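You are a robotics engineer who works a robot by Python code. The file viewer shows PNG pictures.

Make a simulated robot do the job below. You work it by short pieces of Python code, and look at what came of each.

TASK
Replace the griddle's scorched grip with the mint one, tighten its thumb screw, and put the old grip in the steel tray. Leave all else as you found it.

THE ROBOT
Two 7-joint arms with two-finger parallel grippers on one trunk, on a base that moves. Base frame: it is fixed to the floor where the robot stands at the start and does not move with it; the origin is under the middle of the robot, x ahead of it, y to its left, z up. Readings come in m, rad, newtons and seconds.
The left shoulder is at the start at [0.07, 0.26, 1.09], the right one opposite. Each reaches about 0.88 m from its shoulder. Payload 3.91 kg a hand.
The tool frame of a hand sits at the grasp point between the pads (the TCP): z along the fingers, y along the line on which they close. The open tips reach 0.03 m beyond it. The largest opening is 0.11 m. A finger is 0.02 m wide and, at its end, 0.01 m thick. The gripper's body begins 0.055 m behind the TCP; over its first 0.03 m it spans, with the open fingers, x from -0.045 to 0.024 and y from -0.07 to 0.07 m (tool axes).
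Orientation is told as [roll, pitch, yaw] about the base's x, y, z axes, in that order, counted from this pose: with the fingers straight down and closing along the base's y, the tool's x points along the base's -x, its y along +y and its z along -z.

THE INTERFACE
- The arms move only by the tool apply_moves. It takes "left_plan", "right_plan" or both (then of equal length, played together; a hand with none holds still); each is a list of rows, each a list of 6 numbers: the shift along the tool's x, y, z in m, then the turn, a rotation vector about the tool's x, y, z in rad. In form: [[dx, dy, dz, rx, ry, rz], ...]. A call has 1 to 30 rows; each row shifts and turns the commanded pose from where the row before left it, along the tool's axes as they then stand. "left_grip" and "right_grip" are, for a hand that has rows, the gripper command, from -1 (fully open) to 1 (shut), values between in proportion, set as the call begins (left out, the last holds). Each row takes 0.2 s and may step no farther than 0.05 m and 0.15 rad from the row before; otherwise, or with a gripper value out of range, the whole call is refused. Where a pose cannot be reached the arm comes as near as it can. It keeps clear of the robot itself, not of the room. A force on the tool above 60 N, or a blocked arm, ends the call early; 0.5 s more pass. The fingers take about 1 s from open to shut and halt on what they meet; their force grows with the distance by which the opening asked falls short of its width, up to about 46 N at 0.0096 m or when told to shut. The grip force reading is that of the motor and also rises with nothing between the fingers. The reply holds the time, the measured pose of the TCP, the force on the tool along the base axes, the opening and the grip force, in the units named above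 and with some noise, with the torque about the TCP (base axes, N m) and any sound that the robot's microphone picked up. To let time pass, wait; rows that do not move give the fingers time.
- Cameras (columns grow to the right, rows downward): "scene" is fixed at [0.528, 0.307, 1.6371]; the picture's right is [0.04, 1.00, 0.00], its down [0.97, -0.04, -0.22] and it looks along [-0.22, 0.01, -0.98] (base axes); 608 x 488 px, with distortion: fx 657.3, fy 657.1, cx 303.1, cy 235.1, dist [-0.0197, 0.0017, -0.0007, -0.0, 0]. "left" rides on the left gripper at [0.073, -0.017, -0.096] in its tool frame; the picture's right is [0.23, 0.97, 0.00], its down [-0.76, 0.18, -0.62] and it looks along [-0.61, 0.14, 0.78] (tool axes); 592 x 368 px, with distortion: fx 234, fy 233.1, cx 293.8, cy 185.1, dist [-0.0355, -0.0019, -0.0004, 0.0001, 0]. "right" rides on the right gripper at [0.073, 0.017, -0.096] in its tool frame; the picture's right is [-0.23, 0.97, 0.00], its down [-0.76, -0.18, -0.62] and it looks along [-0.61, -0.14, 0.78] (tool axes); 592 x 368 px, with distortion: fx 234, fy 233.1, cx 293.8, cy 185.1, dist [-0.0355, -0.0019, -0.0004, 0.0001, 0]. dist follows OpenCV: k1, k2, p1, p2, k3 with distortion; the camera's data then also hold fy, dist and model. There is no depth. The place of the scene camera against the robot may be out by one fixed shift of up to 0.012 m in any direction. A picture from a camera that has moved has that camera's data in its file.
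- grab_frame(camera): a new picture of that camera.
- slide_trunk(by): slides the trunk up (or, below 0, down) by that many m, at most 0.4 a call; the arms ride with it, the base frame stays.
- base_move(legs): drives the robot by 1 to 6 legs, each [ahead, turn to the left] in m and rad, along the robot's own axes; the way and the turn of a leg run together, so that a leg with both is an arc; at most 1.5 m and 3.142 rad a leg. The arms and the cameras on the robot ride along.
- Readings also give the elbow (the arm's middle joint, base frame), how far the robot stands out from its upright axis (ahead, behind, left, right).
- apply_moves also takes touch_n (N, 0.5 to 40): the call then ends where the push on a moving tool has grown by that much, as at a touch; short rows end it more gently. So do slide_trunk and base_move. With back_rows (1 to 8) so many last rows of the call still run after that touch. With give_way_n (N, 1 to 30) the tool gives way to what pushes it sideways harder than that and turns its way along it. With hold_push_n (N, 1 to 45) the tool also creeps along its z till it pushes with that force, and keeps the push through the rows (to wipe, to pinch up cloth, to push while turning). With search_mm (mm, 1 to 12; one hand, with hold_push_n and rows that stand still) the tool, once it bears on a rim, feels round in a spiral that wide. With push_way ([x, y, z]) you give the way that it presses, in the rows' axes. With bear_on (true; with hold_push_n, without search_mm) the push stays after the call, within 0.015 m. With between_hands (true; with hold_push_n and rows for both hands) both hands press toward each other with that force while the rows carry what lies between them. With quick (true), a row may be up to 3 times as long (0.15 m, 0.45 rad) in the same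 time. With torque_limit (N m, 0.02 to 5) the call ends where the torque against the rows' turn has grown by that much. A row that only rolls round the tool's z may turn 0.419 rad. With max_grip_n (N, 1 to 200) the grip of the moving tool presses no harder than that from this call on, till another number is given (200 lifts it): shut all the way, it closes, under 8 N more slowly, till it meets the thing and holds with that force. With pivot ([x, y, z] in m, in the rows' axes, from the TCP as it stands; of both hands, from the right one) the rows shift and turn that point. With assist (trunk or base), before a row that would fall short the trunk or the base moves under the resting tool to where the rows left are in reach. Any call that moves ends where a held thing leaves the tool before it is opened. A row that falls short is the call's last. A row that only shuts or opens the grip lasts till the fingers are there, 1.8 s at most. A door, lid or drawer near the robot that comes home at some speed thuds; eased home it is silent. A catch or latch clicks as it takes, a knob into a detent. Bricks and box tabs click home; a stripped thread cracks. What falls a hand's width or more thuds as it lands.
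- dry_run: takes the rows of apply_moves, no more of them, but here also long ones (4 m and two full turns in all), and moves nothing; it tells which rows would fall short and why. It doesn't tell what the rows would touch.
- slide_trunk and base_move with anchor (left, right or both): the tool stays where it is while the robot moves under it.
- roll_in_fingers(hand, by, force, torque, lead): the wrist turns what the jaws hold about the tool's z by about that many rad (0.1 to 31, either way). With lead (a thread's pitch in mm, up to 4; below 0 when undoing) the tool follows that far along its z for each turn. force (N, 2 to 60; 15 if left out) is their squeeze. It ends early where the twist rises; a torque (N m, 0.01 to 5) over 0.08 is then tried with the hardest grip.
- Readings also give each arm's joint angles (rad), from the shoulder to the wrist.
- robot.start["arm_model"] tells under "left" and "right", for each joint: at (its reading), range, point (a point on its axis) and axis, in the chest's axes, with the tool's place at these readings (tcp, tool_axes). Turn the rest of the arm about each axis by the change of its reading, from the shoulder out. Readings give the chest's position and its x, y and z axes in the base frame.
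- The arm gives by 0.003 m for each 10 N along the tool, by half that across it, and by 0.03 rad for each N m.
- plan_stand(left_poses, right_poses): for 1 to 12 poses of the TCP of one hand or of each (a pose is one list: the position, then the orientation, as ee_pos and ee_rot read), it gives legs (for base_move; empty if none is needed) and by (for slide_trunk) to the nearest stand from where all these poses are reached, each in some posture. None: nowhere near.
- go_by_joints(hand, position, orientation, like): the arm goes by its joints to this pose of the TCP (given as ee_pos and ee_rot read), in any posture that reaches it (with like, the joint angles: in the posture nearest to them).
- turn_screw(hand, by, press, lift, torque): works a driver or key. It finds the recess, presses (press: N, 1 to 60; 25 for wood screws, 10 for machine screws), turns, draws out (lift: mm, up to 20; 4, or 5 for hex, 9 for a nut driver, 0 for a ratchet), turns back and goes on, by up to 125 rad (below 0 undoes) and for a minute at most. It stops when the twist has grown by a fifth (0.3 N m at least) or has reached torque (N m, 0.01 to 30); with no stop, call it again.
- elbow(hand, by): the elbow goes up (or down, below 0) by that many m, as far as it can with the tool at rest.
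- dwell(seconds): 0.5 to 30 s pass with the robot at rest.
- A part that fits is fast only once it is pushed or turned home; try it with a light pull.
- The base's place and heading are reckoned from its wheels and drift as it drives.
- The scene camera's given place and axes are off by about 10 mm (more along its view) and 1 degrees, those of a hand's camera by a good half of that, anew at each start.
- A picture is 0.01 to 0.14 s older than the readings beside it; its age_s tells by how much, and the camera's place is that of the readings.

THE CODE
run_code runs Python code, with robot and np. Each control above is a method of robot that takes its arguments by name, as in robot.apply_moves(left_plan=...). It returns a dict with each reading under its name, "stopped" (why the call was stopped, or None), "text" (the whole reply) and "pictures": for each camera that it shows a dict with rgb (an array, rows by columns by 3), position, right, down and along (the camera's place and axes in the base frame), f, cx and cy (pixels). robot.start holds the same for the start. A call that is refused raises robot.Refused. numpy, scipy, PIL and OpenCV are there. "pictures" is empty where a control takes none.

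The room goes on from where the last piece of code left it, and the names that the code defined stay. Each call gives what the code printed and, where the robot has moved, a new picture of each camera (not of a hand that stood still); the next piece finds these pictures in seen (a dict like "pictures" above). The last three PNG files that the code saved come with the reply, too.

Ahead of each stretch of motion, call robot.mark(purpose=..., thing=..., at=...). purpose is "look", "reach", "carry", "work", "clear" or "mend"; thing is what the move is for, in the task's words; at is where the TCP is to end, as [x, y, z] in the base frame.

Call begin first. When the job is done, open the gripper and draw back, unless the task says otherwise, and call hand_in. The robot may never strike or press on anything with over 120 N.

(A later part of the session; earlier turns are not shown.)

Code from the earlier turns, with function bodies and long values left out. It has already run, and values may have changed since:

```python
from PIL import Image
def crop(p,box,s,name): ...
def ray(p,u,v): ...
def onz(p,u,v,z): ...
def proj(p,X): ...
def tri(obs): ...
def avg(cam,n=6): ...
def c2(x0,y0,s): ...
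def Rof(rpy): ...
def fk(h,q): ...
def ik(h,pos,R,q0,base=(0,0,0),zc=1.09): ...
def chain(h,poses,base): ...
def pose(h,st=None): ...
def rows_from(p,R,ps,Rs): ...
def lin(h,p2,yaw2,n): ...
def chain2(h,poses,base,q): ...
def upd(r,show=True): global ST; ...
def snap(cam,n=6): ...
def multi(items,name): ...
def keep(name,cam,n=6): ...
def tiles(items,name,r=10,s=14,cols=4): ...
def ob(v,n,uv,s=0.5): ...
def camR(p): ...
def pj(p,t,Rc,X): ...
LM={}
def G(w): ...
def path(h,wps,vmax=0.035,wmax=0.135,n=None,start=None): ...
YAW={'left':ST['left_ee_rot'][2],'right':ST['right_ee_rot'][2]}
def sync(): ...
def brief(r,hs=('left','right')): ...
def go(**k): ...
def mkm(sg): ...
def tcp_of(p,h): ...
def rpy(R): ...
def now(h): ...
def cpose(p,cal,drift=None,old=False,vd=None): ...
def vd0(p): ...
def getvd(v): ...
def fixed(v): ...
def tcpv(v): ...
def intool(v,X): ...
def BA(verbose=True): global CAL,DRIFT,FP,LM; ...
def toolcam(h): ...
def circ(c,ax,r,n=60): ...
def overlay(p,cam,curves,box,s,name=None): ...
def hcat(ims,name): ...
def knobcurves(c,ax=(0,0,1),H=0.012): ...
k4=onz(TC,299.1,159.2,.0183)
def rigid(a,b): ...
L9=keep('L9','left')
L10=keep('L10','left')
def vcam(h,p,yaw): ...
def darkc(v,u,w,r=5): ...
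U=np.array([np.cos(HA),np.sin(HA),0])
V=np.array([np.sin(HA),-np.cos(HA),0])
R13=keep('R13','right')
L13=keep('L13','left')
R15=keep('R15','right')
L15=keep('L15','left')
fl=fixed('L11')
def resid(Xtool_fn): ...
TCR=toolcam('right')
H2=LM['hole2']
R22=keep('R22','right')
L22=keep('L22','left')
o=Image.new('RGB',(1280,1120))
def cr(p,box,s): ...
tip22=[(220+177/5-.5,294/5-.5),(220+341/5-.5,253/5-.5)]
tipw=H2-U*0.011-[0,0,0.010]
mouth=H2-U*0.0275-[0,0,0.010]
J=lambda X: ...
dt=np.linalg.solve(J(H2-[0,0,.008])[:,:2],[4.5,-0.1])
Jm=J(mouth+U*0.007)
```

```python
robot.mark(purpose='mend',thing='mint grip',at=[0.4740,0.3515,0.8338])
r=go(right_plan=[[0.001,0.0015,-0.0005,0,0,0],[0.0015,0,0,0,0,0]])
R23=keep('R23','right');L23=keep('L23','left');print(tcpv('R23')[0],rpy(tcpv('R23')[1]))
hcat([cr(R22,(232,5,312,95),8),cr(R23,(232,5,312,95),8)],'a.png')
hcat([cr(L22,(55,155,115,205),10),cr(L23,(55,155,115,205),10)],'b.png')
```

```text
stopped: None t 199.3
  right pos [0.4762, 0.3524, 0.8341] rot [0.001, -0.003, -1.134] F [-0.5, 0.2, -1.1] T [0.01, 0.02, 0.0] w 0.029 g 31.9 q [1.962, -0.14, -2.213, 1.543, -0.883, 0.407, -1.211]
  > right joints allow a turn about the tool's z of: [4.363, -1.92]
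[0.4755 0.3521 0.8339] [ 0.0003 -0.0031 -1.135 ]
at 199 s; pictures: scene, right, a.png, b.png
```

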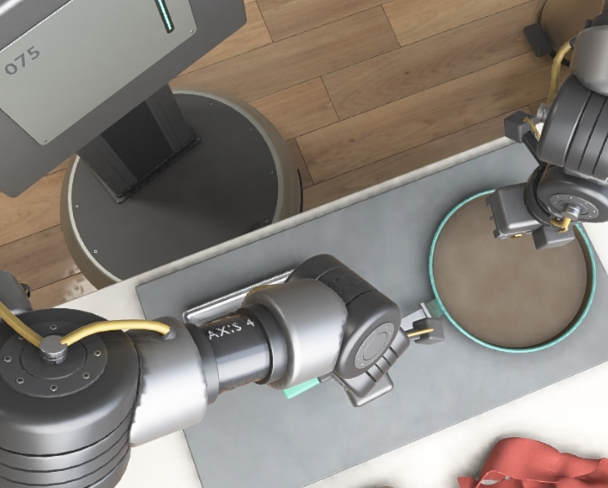

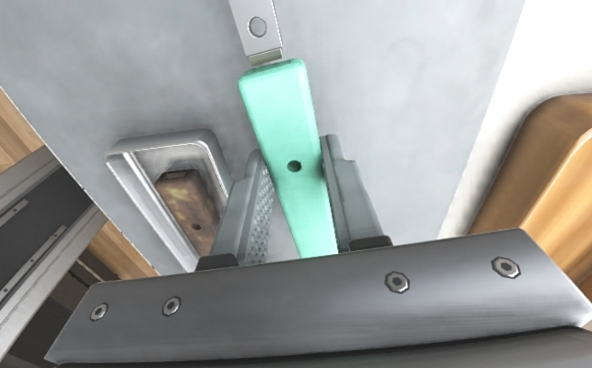

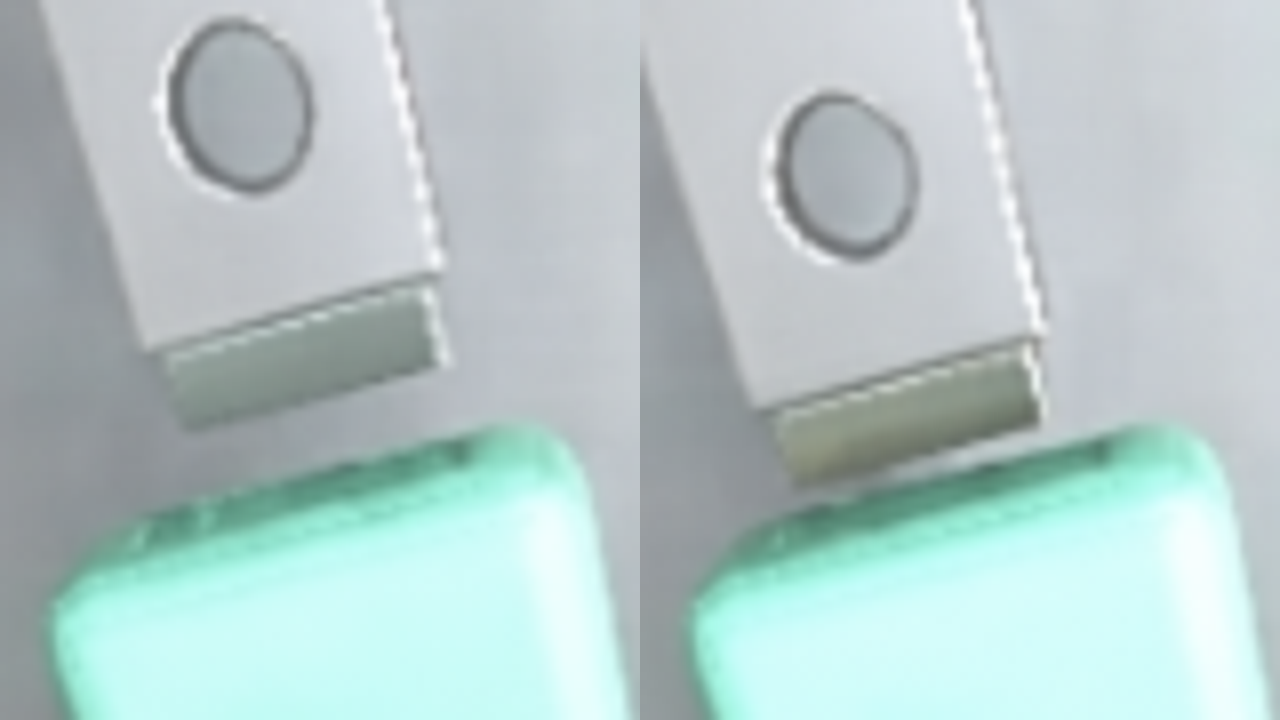

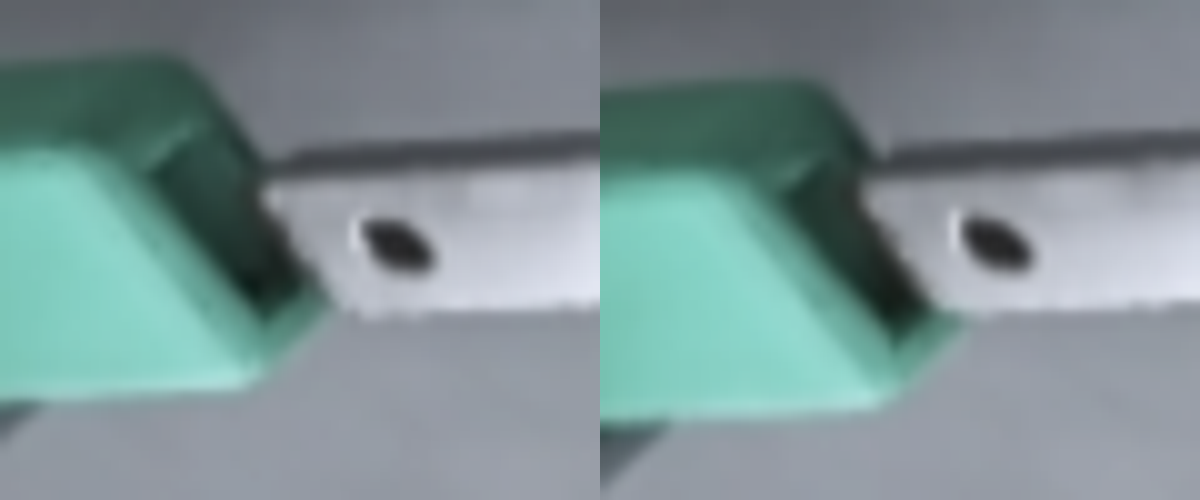

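```python
Z=c2(232,5,8)
for nm,tp,sh,ho in(('R22',[(186,432),(450,366)],[(140,353),(443,268)],(240,106)),('R23',[(153,490),(403,425)],[(113,412),(405,332)],(208,177))):
    print(nm,np.mean([onz(TCR,*Z(*p),0.0225) for p in tp],0),np.mean([onz(TCR,*Z(*p),0.0205) for p in sh],0),onz(TCR,*Z(*ho),0.0205))
print('mint slot',[onz(TCR,*Z(*p),0.0195) for p in[(135,548),(470,462)]])
print('mint hole',onz(TCR,220+372/5-.5,831/5-.5,0.0121),'old hole',onz(TCR,220+376/5-.5,834/5-.5,0.0131))
# seated old grip vs tang in R14
R14t=[(220+(748-640)/4-.5,187/4-.5),(220+(897-640)/4-.5,147/4-.5),(220+(775-640)/4-.5,298/4-.5),(220+(920-640)/4-.5,262/4-.5)]
print([onz(TCR,*p,0.0205) for p in R14t])
for lat in(2.2,2.5,2.8):
    print(lat,np.linalg.solve(Jm[:,[0,2]],np.array([3.5,2.3])-Jm[:,1]*lat))
```

```text
R22 [0.0561 0.0017 0.0225] [0.0606 0.0017 0.0205] [0.0695 0.0019 0.0205]
R23 [ 0.0538 -0.0012  0.0225] [ 0.0582 -0.0007  0.0205] [ 0.067  -0.0005  0.0205]
mint slot [array([ 0.0517, -0.0095,  0.0195]), array([0.0518, 0.0091, 0.0195])]
mint hole [0.0053 0.0002 0.0121] old hole [0.0042 0.0003 0.0131]
[array([ 0.0615, -0.007 ,  0.0205]), array([0.0615, 0.0087, 0.0205]), array([ 0.0507, -0.0078,  0.0205]), array([0.0507, 0.0085, 0.0205])]
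2.2 [2.9413 0.9623]
2.5 [2.395  0.5264]
2.8 [1.8487 0.0905]
at 199 s; pictures: none, as the robot has not moved
```

```python
robot.mark(purpose='work',thing='mint grip',at=[0.449,0.4075,0.834])
r=go(right_plan=[[0.0005,-0.0007,0,0,0,0],[0.0005,0,0,0,0,0]]+[[0.001,0,0,0,0,0]]*9,touch_n=2.5)
R24=keep('R24','right');L24=keep('L24','left');print(tcpv('R24')[0],rpy(tcpv('R24')[1]))
hcat([cr(R23,(232,5,312,95),8),cr(R24,(232,5,312,95),8)],'a.png')
hcat([cr(L23,(55,155,115,205),10),cr(L24,(55,155,115,205),10)],'b.png')
```

```text
stopped: stopped in row 11 (right hand): the force on the tool changed by as much as was asked; the commanded pose now lies on the row's line, as far along as the tool got t 201.9
  right pos [0.4713, 0.3594, 0.8334] rot [0.001, -0.005, -1.134] F [0.8, 0.0, -2.1] T [-0.01, -0.02, -0.04] w 0.029 g 31.5 q [1.946, -0.148, -2.176, 1.508, -0.934, 0.41, -1.232]
  > right joints allow a turn about the tool's z of: [4.363, -1.92]
  > stopped in row 11 (right hand): the force on the tool changed by as much as was asked; the commanded pose now lies on the row's line, as far along as the tool got
[0.4709 0.3594 0.8335] [ 0.0003 -0.0049 -1.1334]
at 202 s; pictures: scene, right, a.png, b.png
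```

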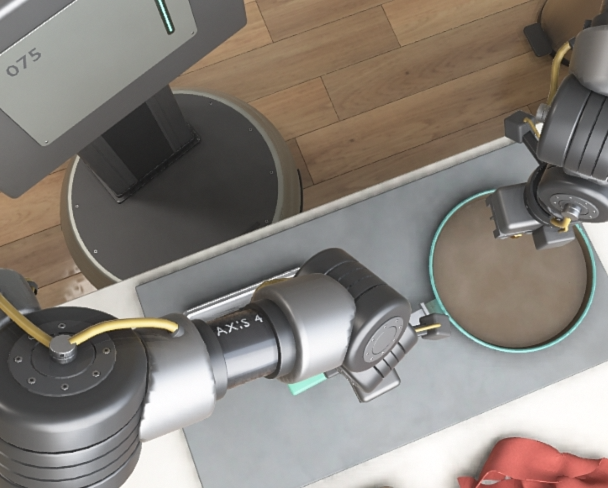

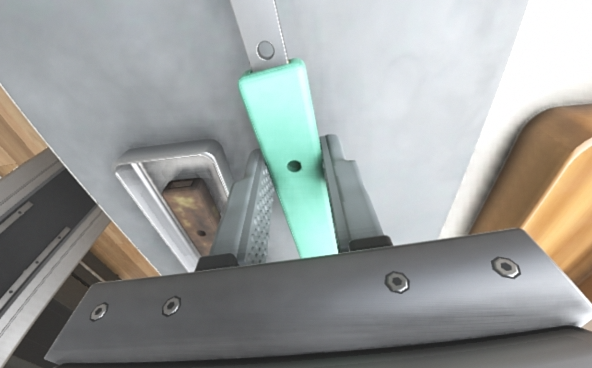

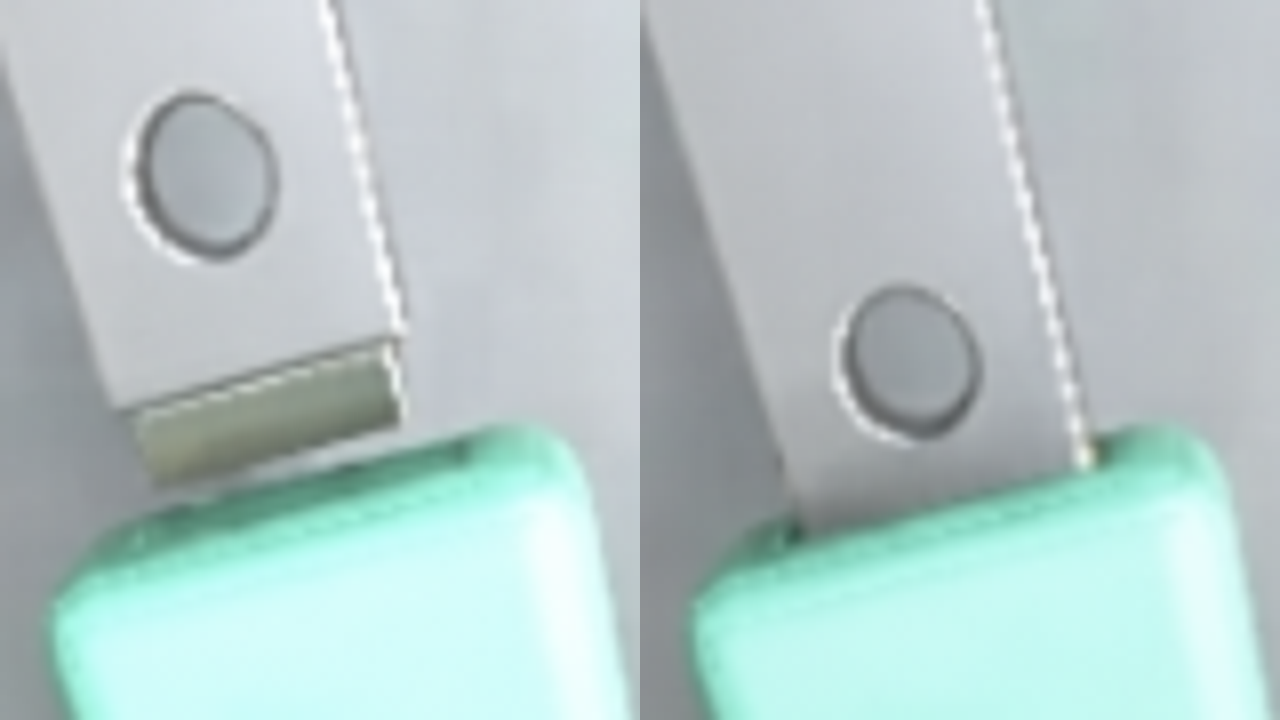

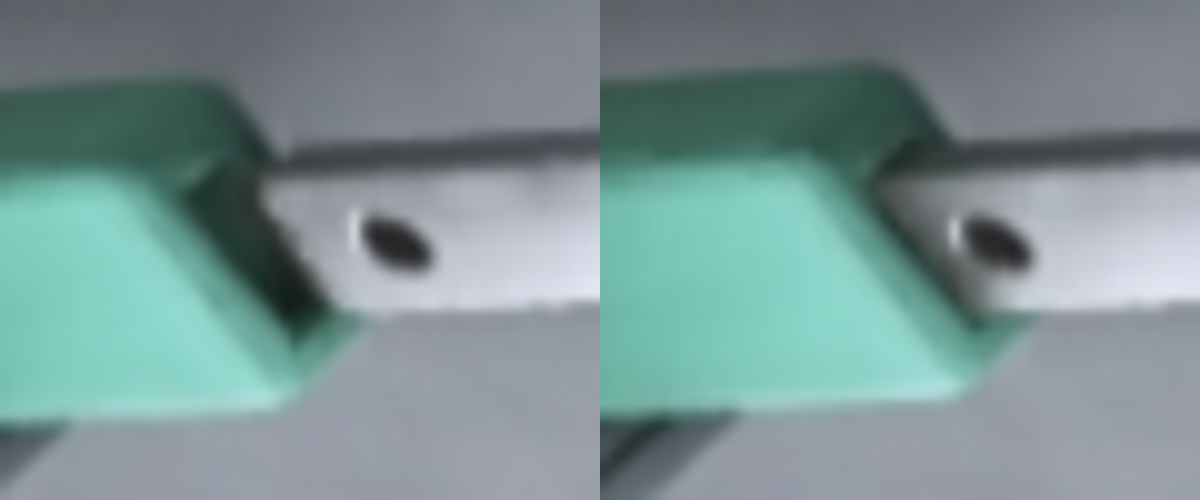

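```python
print(onz(TCR,*Z(912-640,362),0.0205))
r=go(right_plan=[[0.001,0,0.0006,0,0,0]]+[[0.002,0,0,0,0,0]]*4+[[0.003,0,0,0,0,0]]*12+[[0.002,0,0,0,0,0]]*2+[[0.001,0,0,0,0,0]]*7,touch_n=4)
R25=keep('R25','right');L25=keep('L25','left');print(tcpv('R25')[0],rpy(tcpv('R25')[1]))
multi([(R13,(220,0,340,190),5),(R25,(220,0,340,190),5)],'a.png')
o=Image.new('RGB',(1280,1120))
for i,p in enumerate((L13,L25)): o.paste(Image.fromarray(p['rgb']).crop((30,145,190,215)).resize((1280,560),Image.BICUBIC),(0,560*i))
o.save('b.png')
```

```text
[0.0585 0.0002 0.0205]
stopped: stopped in row 14 (right hand): the force on the tool changed by as much as was asked; the commanded pose now lies on the row's line, as far along as the tool got t 205.3
  right pos [0.4582, 0.3858, 0.8324] rot [0.0, -0.001, -1.136] F [0.1, 0.1, -0.8] T [0.02, 0.0, 0.02] w 0.029 g 31.3 q [1.906, -0.213, -2.131, 1.382, -1.002, 0.436, -1.279]
  > right joints allow a turn about the tool's z of: [4.363, -1.92]
  > stopped in row 14 (right hand): the force on the tool changed by as much as was asked; the commanded pose now lies on the row's line, as far along as the tool got
[0.4575 0.3859 0.8321] [ 0.0002 -0.0019 -1.1358]
at 205 s; pictures: scene, right, a.png, b.png
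```

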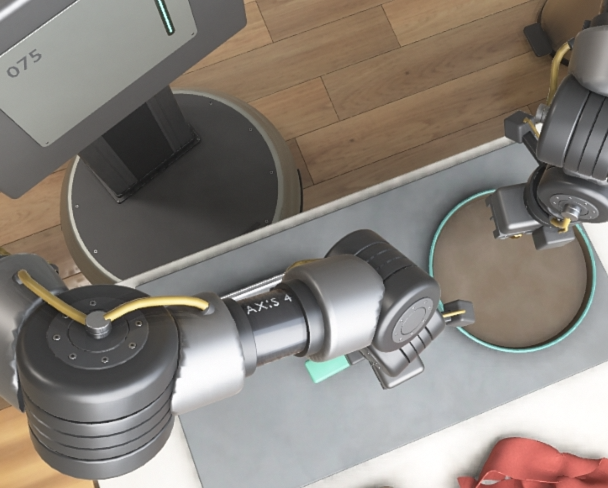

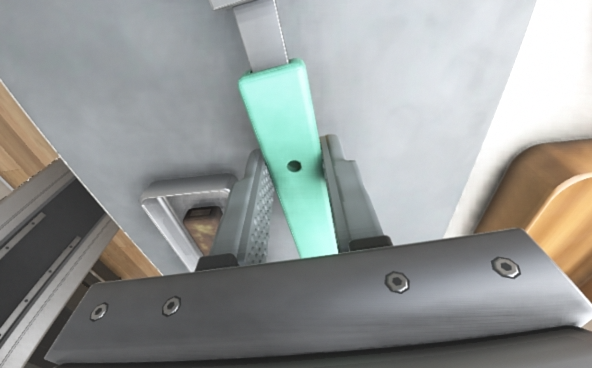

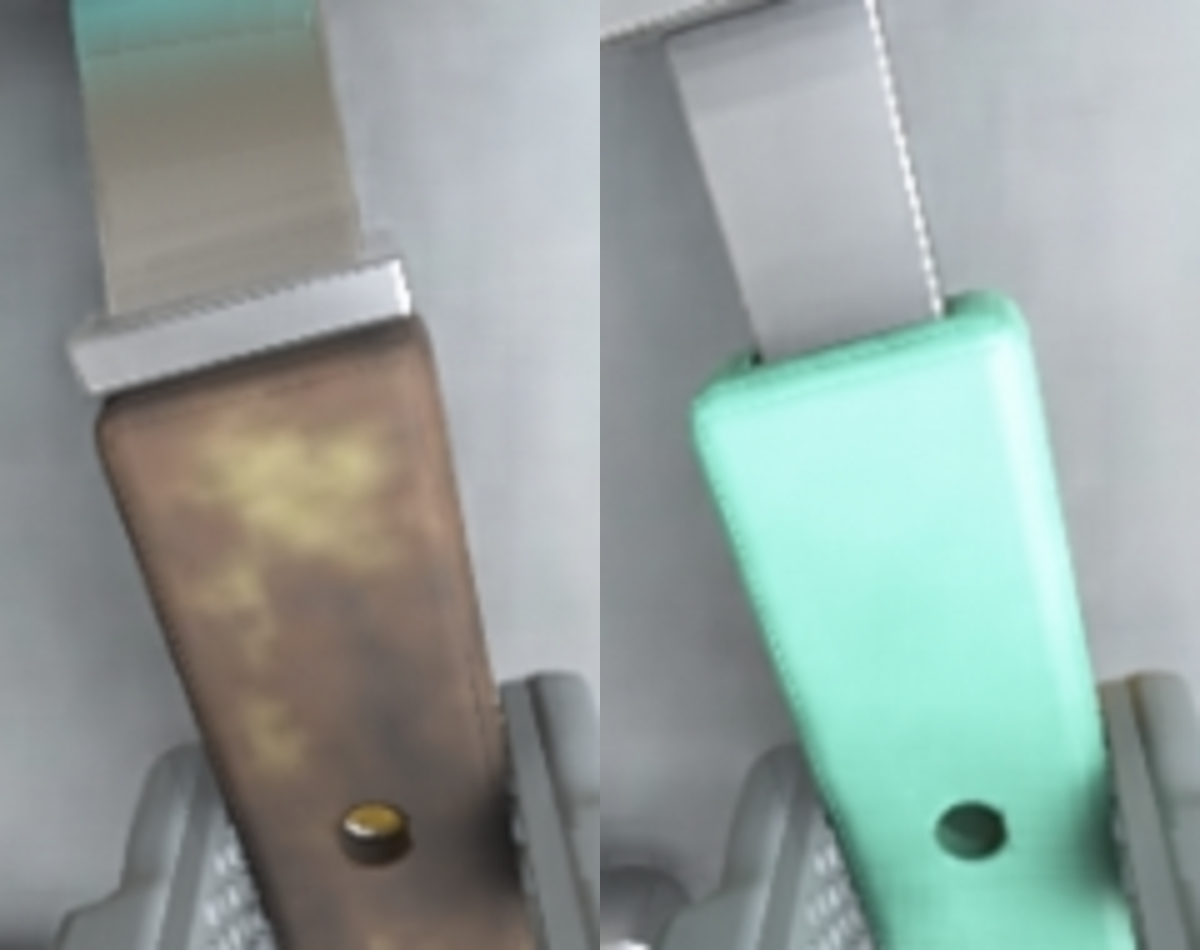

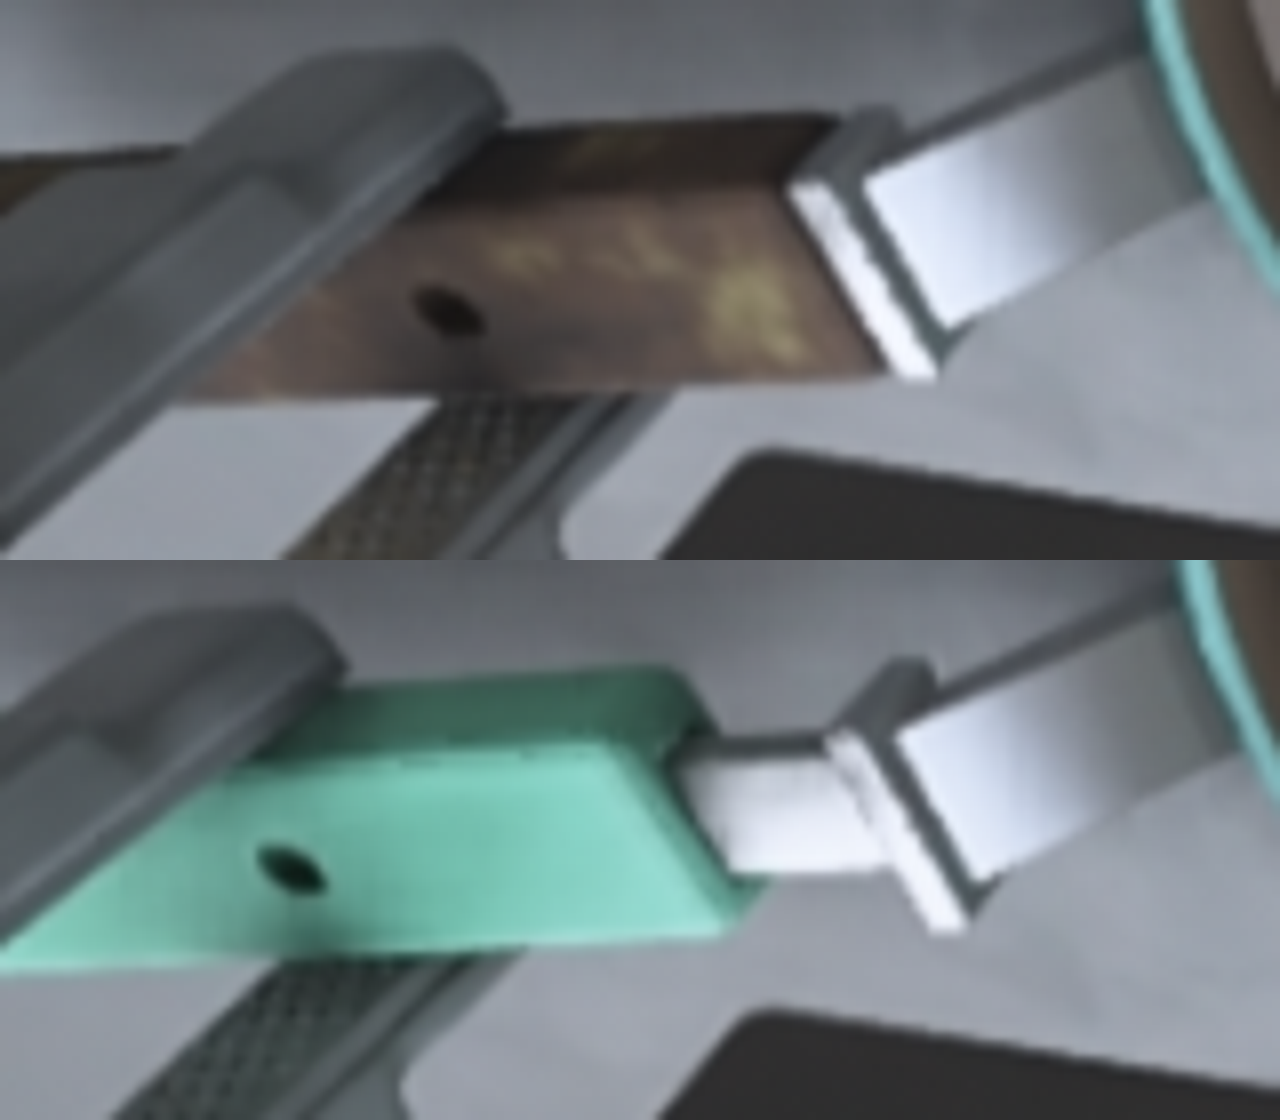

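```python
r=go(right_plan=[[0.001,0.0002,-0.0002,0,0,0]]+[[0.002,0.00005,-0.00003,0,0,0]]*9+[[0.001,0,0,0,0,0]]*8,touch_n=5)
R26=keep('R26','right');L26=keep('L26','left');print(tcpv('R26')[0],rpy(tcpv('R26')[1]))
multi([(R13,(220,0,340,190),5),(R26,(220,0,340,190),5)],'a.png')
o=Image.new('RGB',(1280,1120))
for i,p in enumerate((L13,L26)): o.paste(Image.fromarray(p['rgb']).crop((30,145,190,215)).resize((1280,560),Image.BICUBIC),(0,560*i))
o.save('b.png')
```

```text
stopped: None t 209.2
  right pos [0.4494, 0.4111, 0.8332] rot [0.001, -0.001, -1.134] F [1.5, -2.5, -0.2] T [-0.01, 0.04, 0.03] w 0.029 g 31.9 q [1.895, -0.293, -2.152, 1.251, -1.009, 0.497, -1.312]
  > right joints allow a turn about the tool's z of: [4.538, -1.571]
[0.4491 0.4106 0.8332] [ 0.0015 -0.003  -1.1348]
at 209 s; pictures: scene, right, a.png, b.png
```

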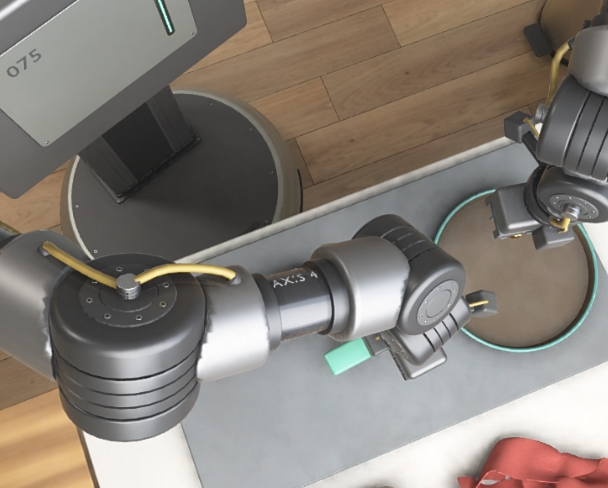

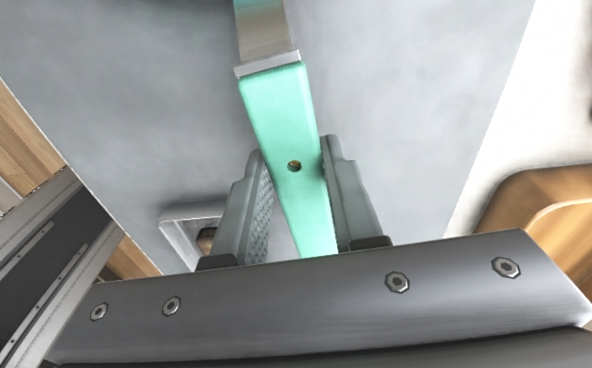

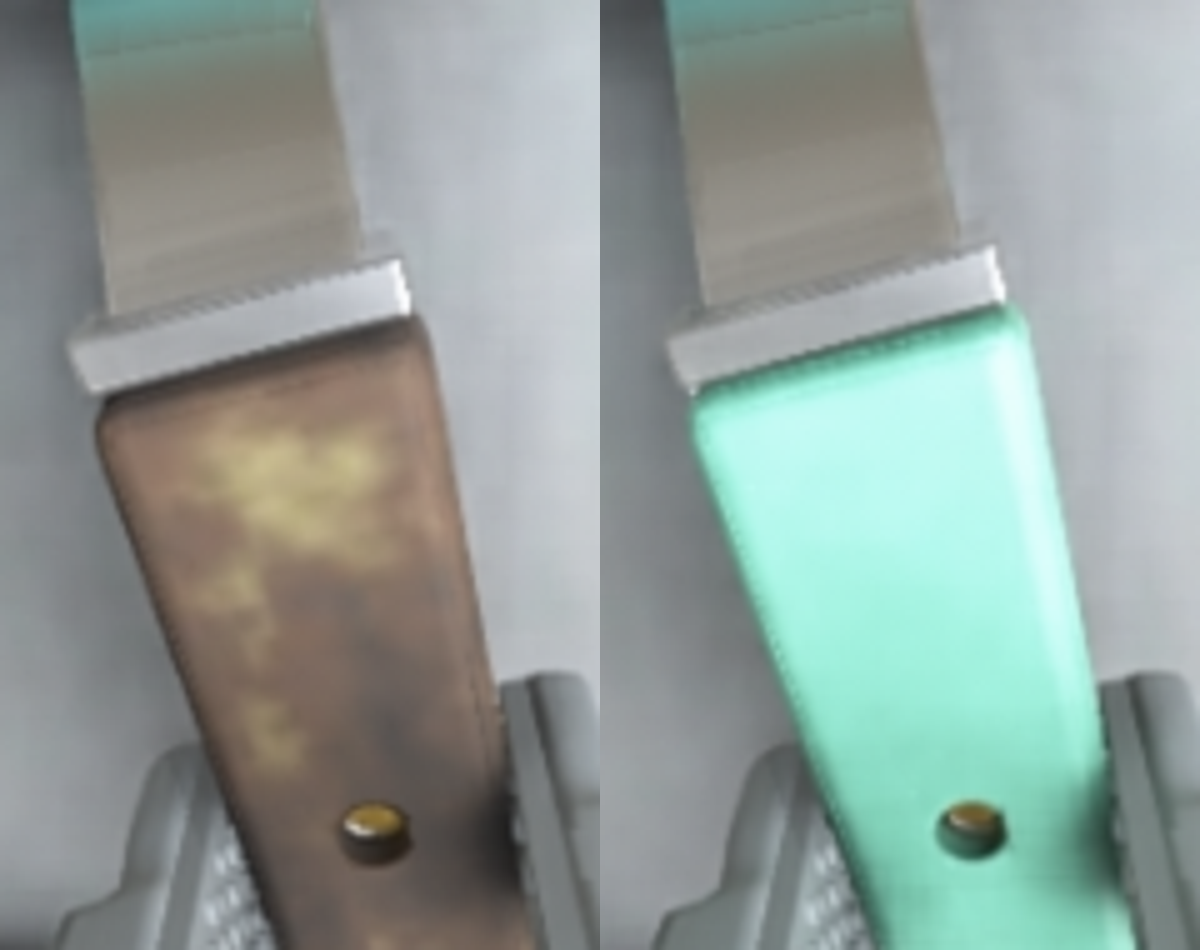

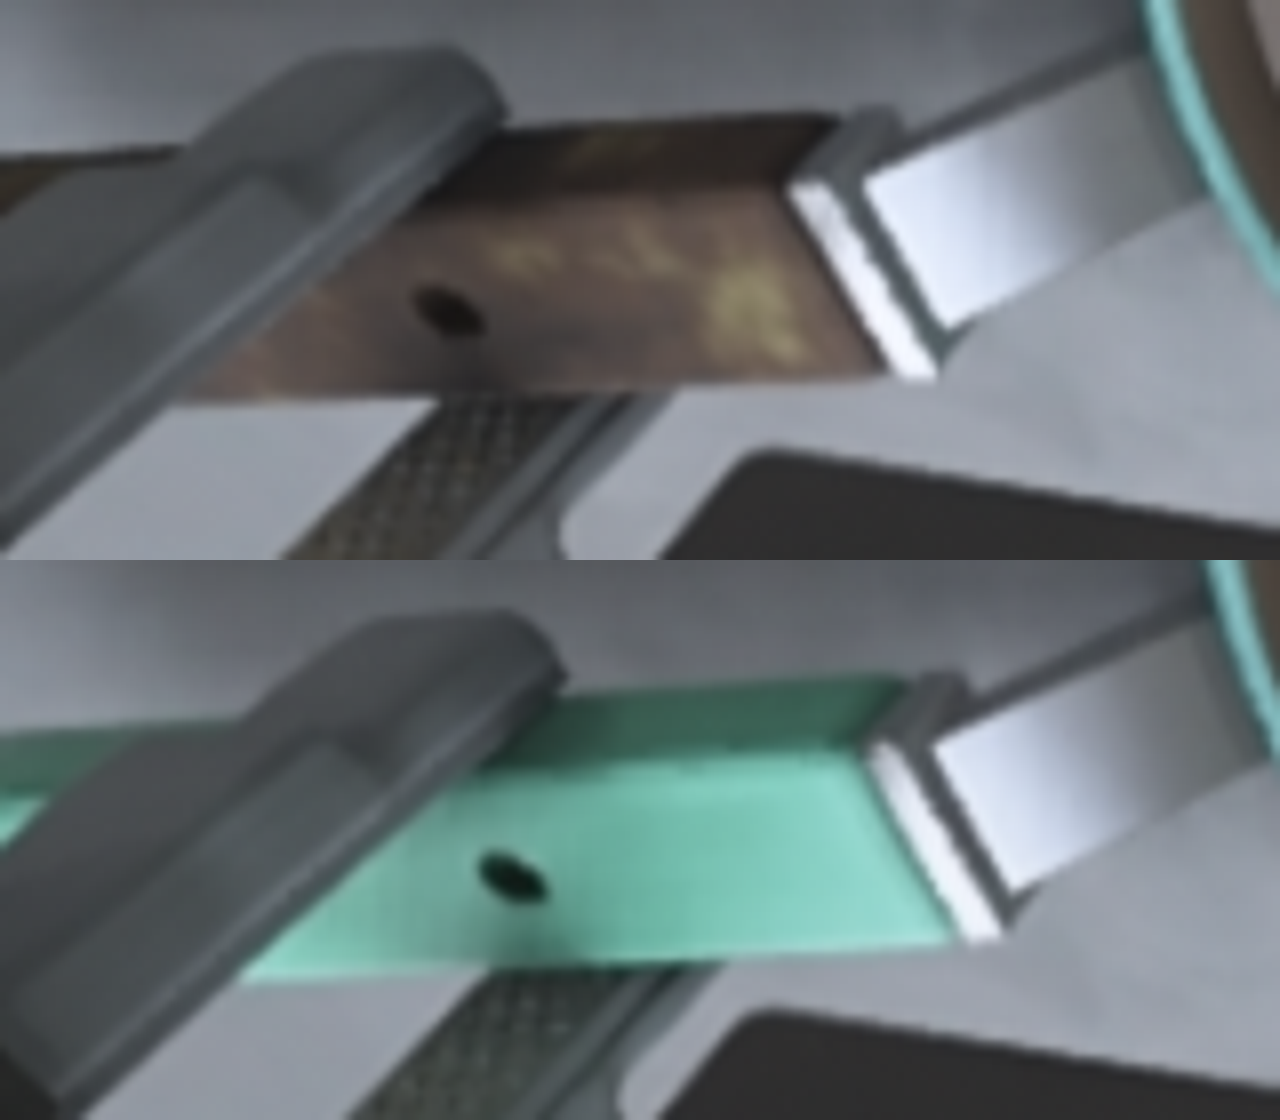

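```python
c,R=tcpv('R26');H3=c+R@np.array([0.0053,0.0002,0.0121]);print(H3)
robot.mark(purpose='clear',thing='mint grip',at=[0.45,0.41,0.875])
r=go(right_plan=[[0]*6],right_grip=G(0.05))
R27=keep('R27','right')
p,R=pose('right')
c10,R10_=tcpv('L10');LT=c10+(H3-LM['hole2'])*[1,1,0];print(LT,rpy(R10_))
rp=path('right',[[p[0]+0.002,p[1]-0.004,0.868,YAW['right']],[0.462,0.34,0.92,YAW['right']+0.05],[0.41,0.11,0.99,YAW['right']+0.25]],vmax=0.032)
lp=path('left',[[0.41,0.46,0.895,0.30],[LT[0],LT[1],0.882,0.358]],n=9)
lp=[[0]*6]*6+lp;rp+=[[0]*6]*(len(lp)-len(rp));print(len(lp),len(rp))
print(robot.dry_run(left_plan=lp,right_plan=rp)['text'])
robot.mark(purpose='carry',thing='thumb screw',at=[LT[0],LT[1],0.856])
r=go(left_plan=lp,right_plan=rp)
L28=keep('L28','left');print(tcpv('L28')[0],rpy(tcpv('L28')[1]))
hcat([cr(L10,(258,88,378,188),5),cr(L28,(258,88,378,188),5)],'a.png')
tiles([('L10',297.7,128.2),('L28',297.7,128.2)],'b.png',r=14,s=16,cols=2)
```

```text
[0.447  0.4155 0.8211]
stopped: None t 210.0
  right pos [0.4479, 0.4126, 0.8329] rot [0.001, -0.001, -1.134] F [0.0, -0.1, 0.3] T [-0.01, 0.04, -0.02] w 0.05 g 0.1 q [1.894, -0.295, -2.152, 1.25, -1.009, 0.497, -1.312]
  > right joints allow a turn about the tool's z of: [4.538, -1.571]
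[0.447  0.4152 0.8819] [-0.0016  0.0065  0.3597]
15 15
every row is in reach
stopped: None t 213.5
  left pos [0.4454, 0.415, 0.8833] rot [0.003, 0.001, 0.359] F [0.5, 0.8, 0.1] T [0.02, -0.02, 0.01] w 0.0225 g 22.2 q [1.909, 0.145, -1.922, 1.616, -1.257, 0.321, 2.721]
  right pos [0.4103, 0.1089, 0.9906] rot [-0.005, -0.002, -0.889] F [-0.5, 0.1, -0.2] T [0.0, 0.03, -0.01] w 0.05 g 0.1 q [2.471, 0.347, -1.932, 2.508, -0.866, 0.485, -0.974]
  > left joints allow a turn about the tool's z of: [5.934, -0.349]
  > right joints allow a turn about the tool's z of: [4.014, -1.92]
[0.4464 0.4139 0.8828] [0.0018 0.0005 0.3579]
at 214 s; pictures: scene, right, left, a.png, b.png
```

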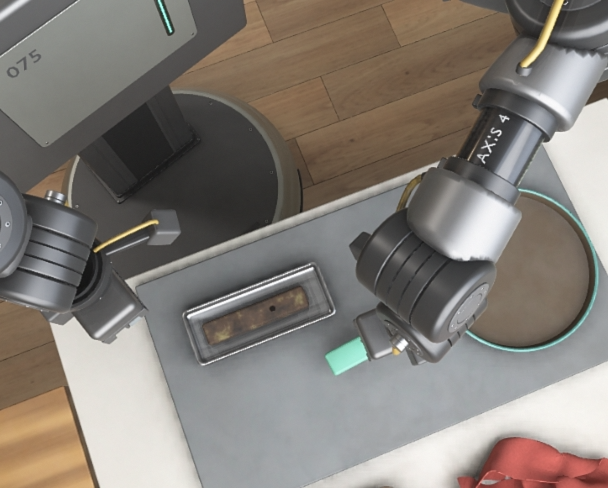

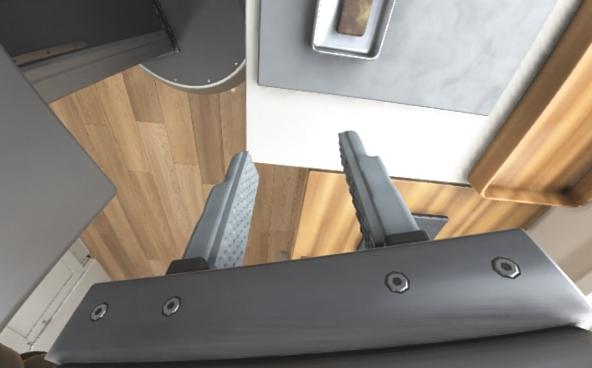

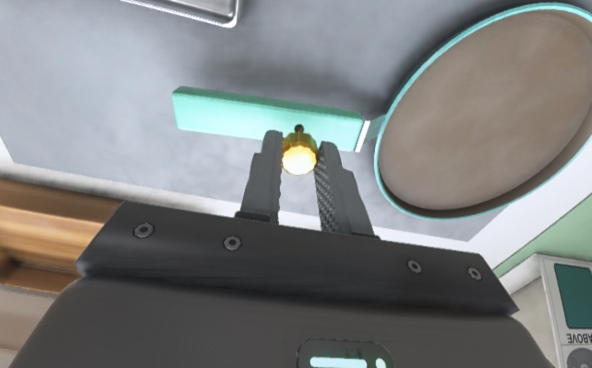

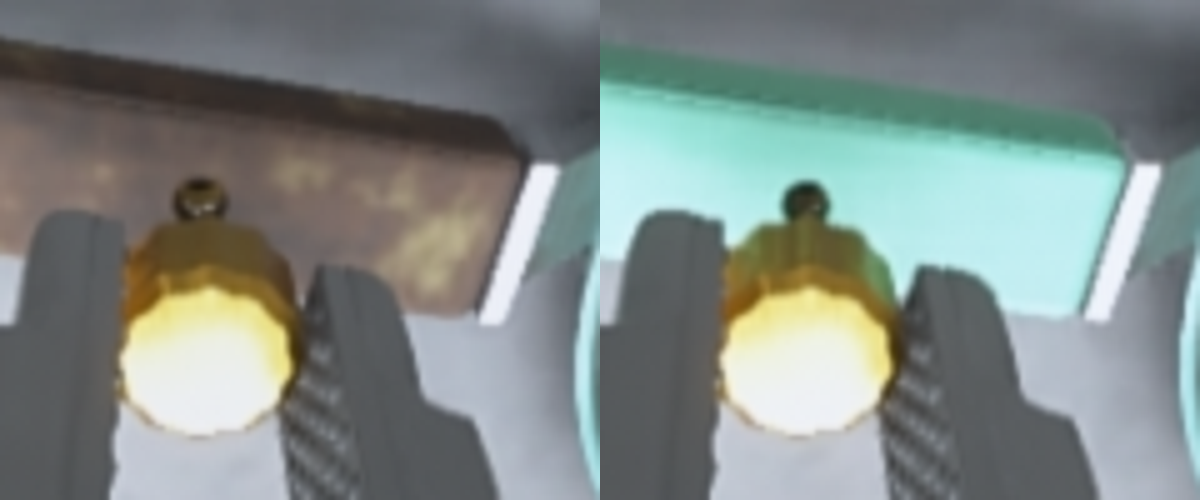

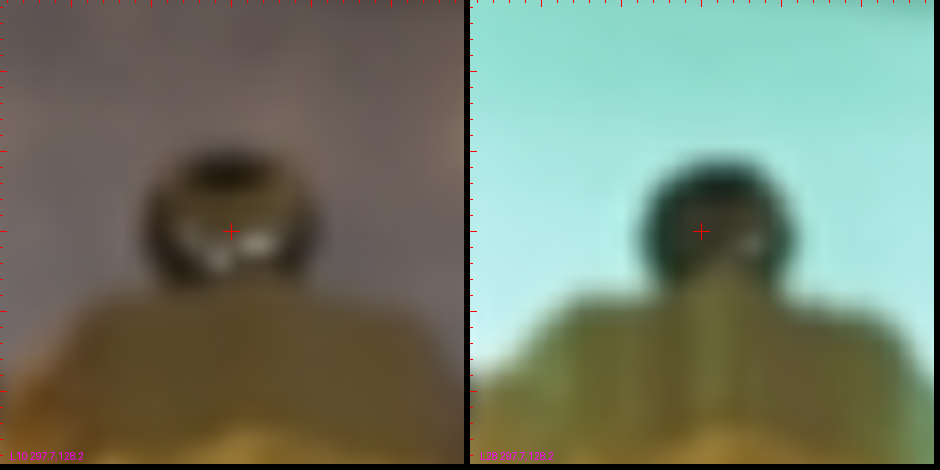

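```python
TC=toolcam('left')
a=onz(TC,297.7,128.2,0.0618);b=onz(TC,298.8,128.4,0.0625);print(a,b);d=b-a
r=go(left_plan=[[d[0]/2,d[1]/2,0.004,0,0,0],[d[0]/2,d[1]/2,0.005,0,0,0],[0,0,0.004,0,0,0],[0,0,0.003,0,0,0]]+[[0,0,0.001,0,0,0]]*12,touch_n=2.2)
L29=keep('L29','left');print(tcpv('L29')[0],rpy(tcpv('L29')[1]))
hcat([cr(L9,(228,88,388,188),4),cr(L29,(228,88,388,188),4)],'a.png')
```

```text
[-0.0004  0.0004  0.0618] [-0.0007  0.0014  0.0625]
stopped: stopped in row 16 (left hand): the force on the tool changed by as much as was asked; the commanded pose now lies on the row's line, as far along as the tool got t 217.2
  left pos [0.4465, 0.4167, 0.856] rot [0.003, 0.003, 0.359] F [-0.8, -1.7, -2.1] T [0.01, 0.04, -0.01] w 0.0225 g 22.2 q [1.859, 0.143, -1.939, 1.607, -1.237, 0.276, 2.714]
  > left joints allow a turn about the tool's z of: [5.934, -0.349]
  > stopped in row 16 (left hand): the force on the tool changed by as much as was asked; the commanded pose now lies on the row's line, as far along as the tool got
[0.4468 0.4166 0.8568] [0.0024 0.0024 0.3581]
at 217 s; pictures: scene, left, a.png
```

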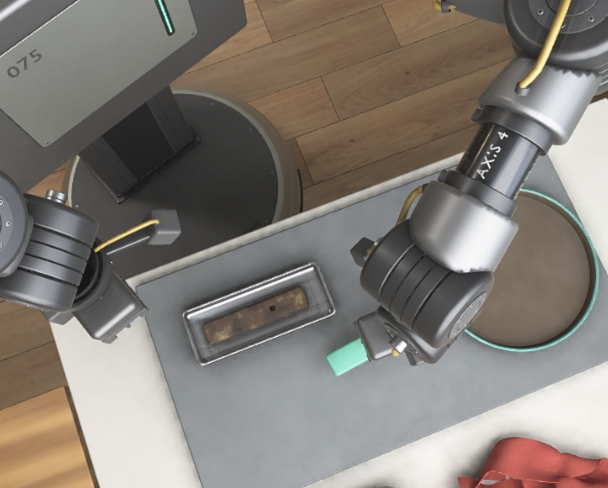

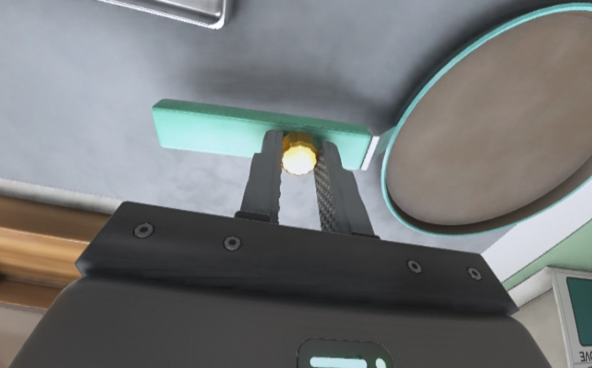

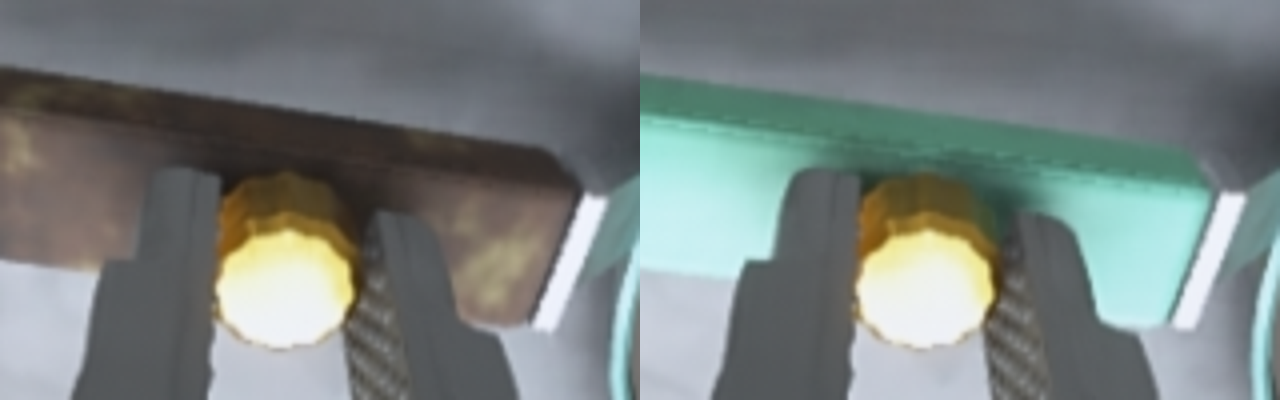

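```python
robot.mark(purpose='work',thing='thumb screw',at=[0.4467,0.4162,0.851])
ANG=5.236;TURNED=0
def stroke(a,n=13,dz=None,**k):
    dz=a/(2*np.pi)*0.001 if dz is None else dz
    try: return go(left_plan=[[0,0,dz/n,0,0,a/n]]*n,**k)
    except robot.Refused as ex:
        print('refused',ex);m=n//2
        return go(left_plan=[[0,0,0,0,0,a/n]]*m+[[0,0,dz,0,0,0]]+[[0,0,0,0,0,a/n]]*(n-m),**k)
r=go(left_plan=[[0,-0.0003,0.0009,0,0,0.1],[0,0,0,0,0,0.25]]+[[0,0,0,0,0,0.407]]*5+[[0,0,0.0008,0,0,0.1]]+[[0,0,0,0,0,0.393]]*7,torque_limit=0.2)
L30=keep('L30','left');print(tcpv('L30')[0],rpy(tcpv('L30')[1]))
hcat([cr(L29,(228,88,388,208),4),cr(L30,(228,88,388,208),4)],'a.png')
```

```text
stopped: None t 220.7
  left pos [0.4465, 0.416, 0.8553] rot [0.002, 0.002, 1.405] F [1.2, -1.4, 0.6] T [-0.03, -0.03, 0.05] w 0.0225 g 22.2 q [2.019, 0.068, -2.229, 1.663, -0.911, 0.393, -2.402]
  > left joints allow a turn about the tool's z of: [0.698, -5.585]
[0.4464 0.4155 0.8553] [0.0013 0.0017 1.404 ]
at 221 s; pictures: scene, left, a.png
```

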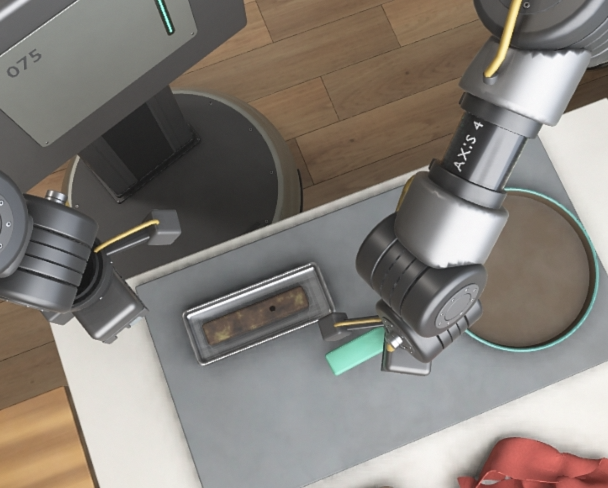

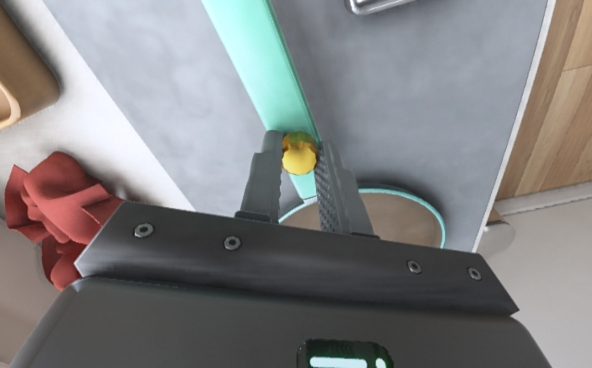

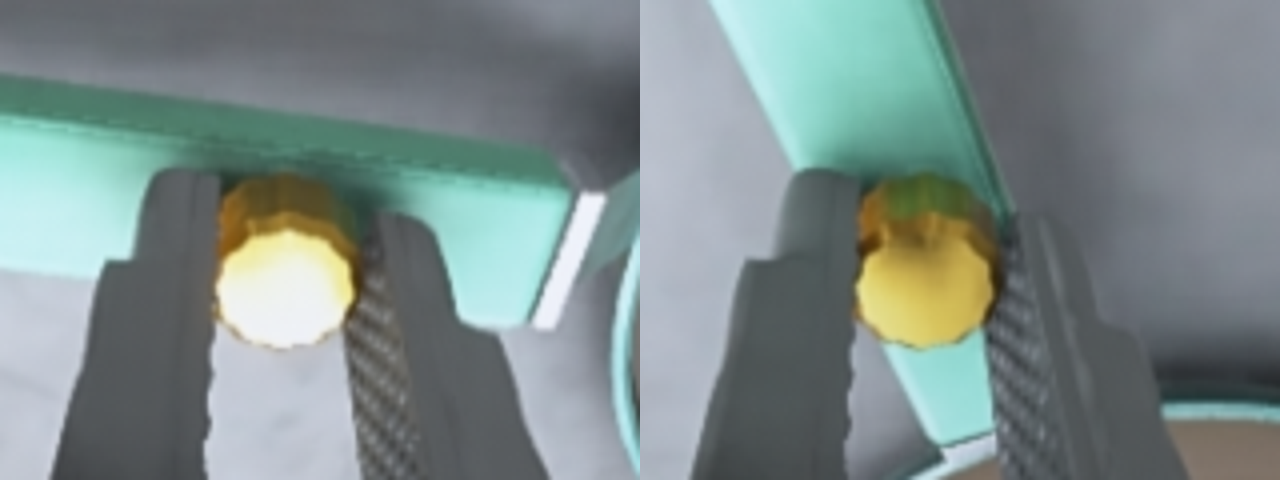

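```python
TURNED=5.236
def back(a=ANG,n=13):
    return go(left_plan=[[0]*6]*2+[[0,0,0,0,0,-a/n]]*n,left_grip=G(0.036))
def shut(f=22): return go(left_plan=[[0]*6],left_grip=1,max_grip_n=f)
def knobxy(v): return v
ims=[]
for i in range(2):
    back();p=keep(f'LB{i}','left',3);ims.append(overlay(p,TC,knobcurves(k4),(228,88,388,188),4))
    shut()
    r=stroke(ANG,torque_limit=0.2);TURNED+=ANG
    if r['stopped'] or abs(r['left_force'][2])>4: break
hcat(ims,'a.png')
```

```text
stopped: None t 224.4
  left pos [0.4472, 0.4171, 0.8557] rot [0.001, 0.001, 0.358] F [-0.5, -0.5, 0.0] T [-0.01, 0.02, -0.04] w 0.0357 g 0.0 q [1.854, 0.145, -1.939, 1.607, -1.234, 0.269, 2.716]
  > left joints allow a turn about the tool's z of: [5.934, -0.349]
stopped: None t 226.0
  left pos [0.4457, 0.4165, 0.8547] rot [-0.001, 0.001, 0.359] F [-0.7, -0.6, 0.8] T [0.04, 0.0, 0.0] w 0.0229 g 22.2 q [1.852, 0.145, -1.939, 1.606, -1.236, 0.269, 2.716]
  > left joints allow a turn about the tool's z of: [5.934, -0.349]
stopped: None t 229.5
  left pos [0.4459, 0.4158, 0.8538] rot [-0.002, -0.001, 1.406] F [-0.7, 0.9, -0.1] T [0.0, -0.03, 0.01] w 0.0229 g 21.8 q [2.026, 0.061, -2.248, 1.669, -0.89, 0.393, -2.389]
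  > left joints allow a turn about the tool's z of: [0.698, -5.585]
stopped: None t 233.5
  left pos [0.4456, 0.4147, 0.8545] rot [0.001, -0.002, 0.36] F [-0.8, -0.9, -0.9] T [0.04, -0.01, 0.01] w 0.036 g 0.0 q [1.836, 0.154, -1.904, 1.611, -1.267, 0.25, 2.714]
  > left joints allow a turn about the tool's z of: [5.934, -0.349]
stopped: None t 235.0
  left pos [0.447, 0.4159, 0.855] rot [0.0, -0.002, 0.364] F [0.0, 1.9, -0.1] T [0.01, -0.01, 0.0] w 0.0229 g 21.2 q [1.836, 0.152, -1.902, 1.607, -1.271, 0.25, 2.712]
  > left joints allow a turn about the tool's z of: [5.934, -0.349]
stopped: None t 238.8
  left pos [0.4449, 0.4149, 0.855] rot [-0.001, -0.001, 1.403] F [-0.4, -0.1, 4.3] T [-0.05, 0.04, 0.02] w 0.0228 g 20.4 q [2.03, 0.056, -2.258, 1.665, -0.876, 0.4, -2.393]
  > left joints allow a turn about the tool's z of: [0.698, -5.585]
at 239 s; pictures: scene, a.png
```

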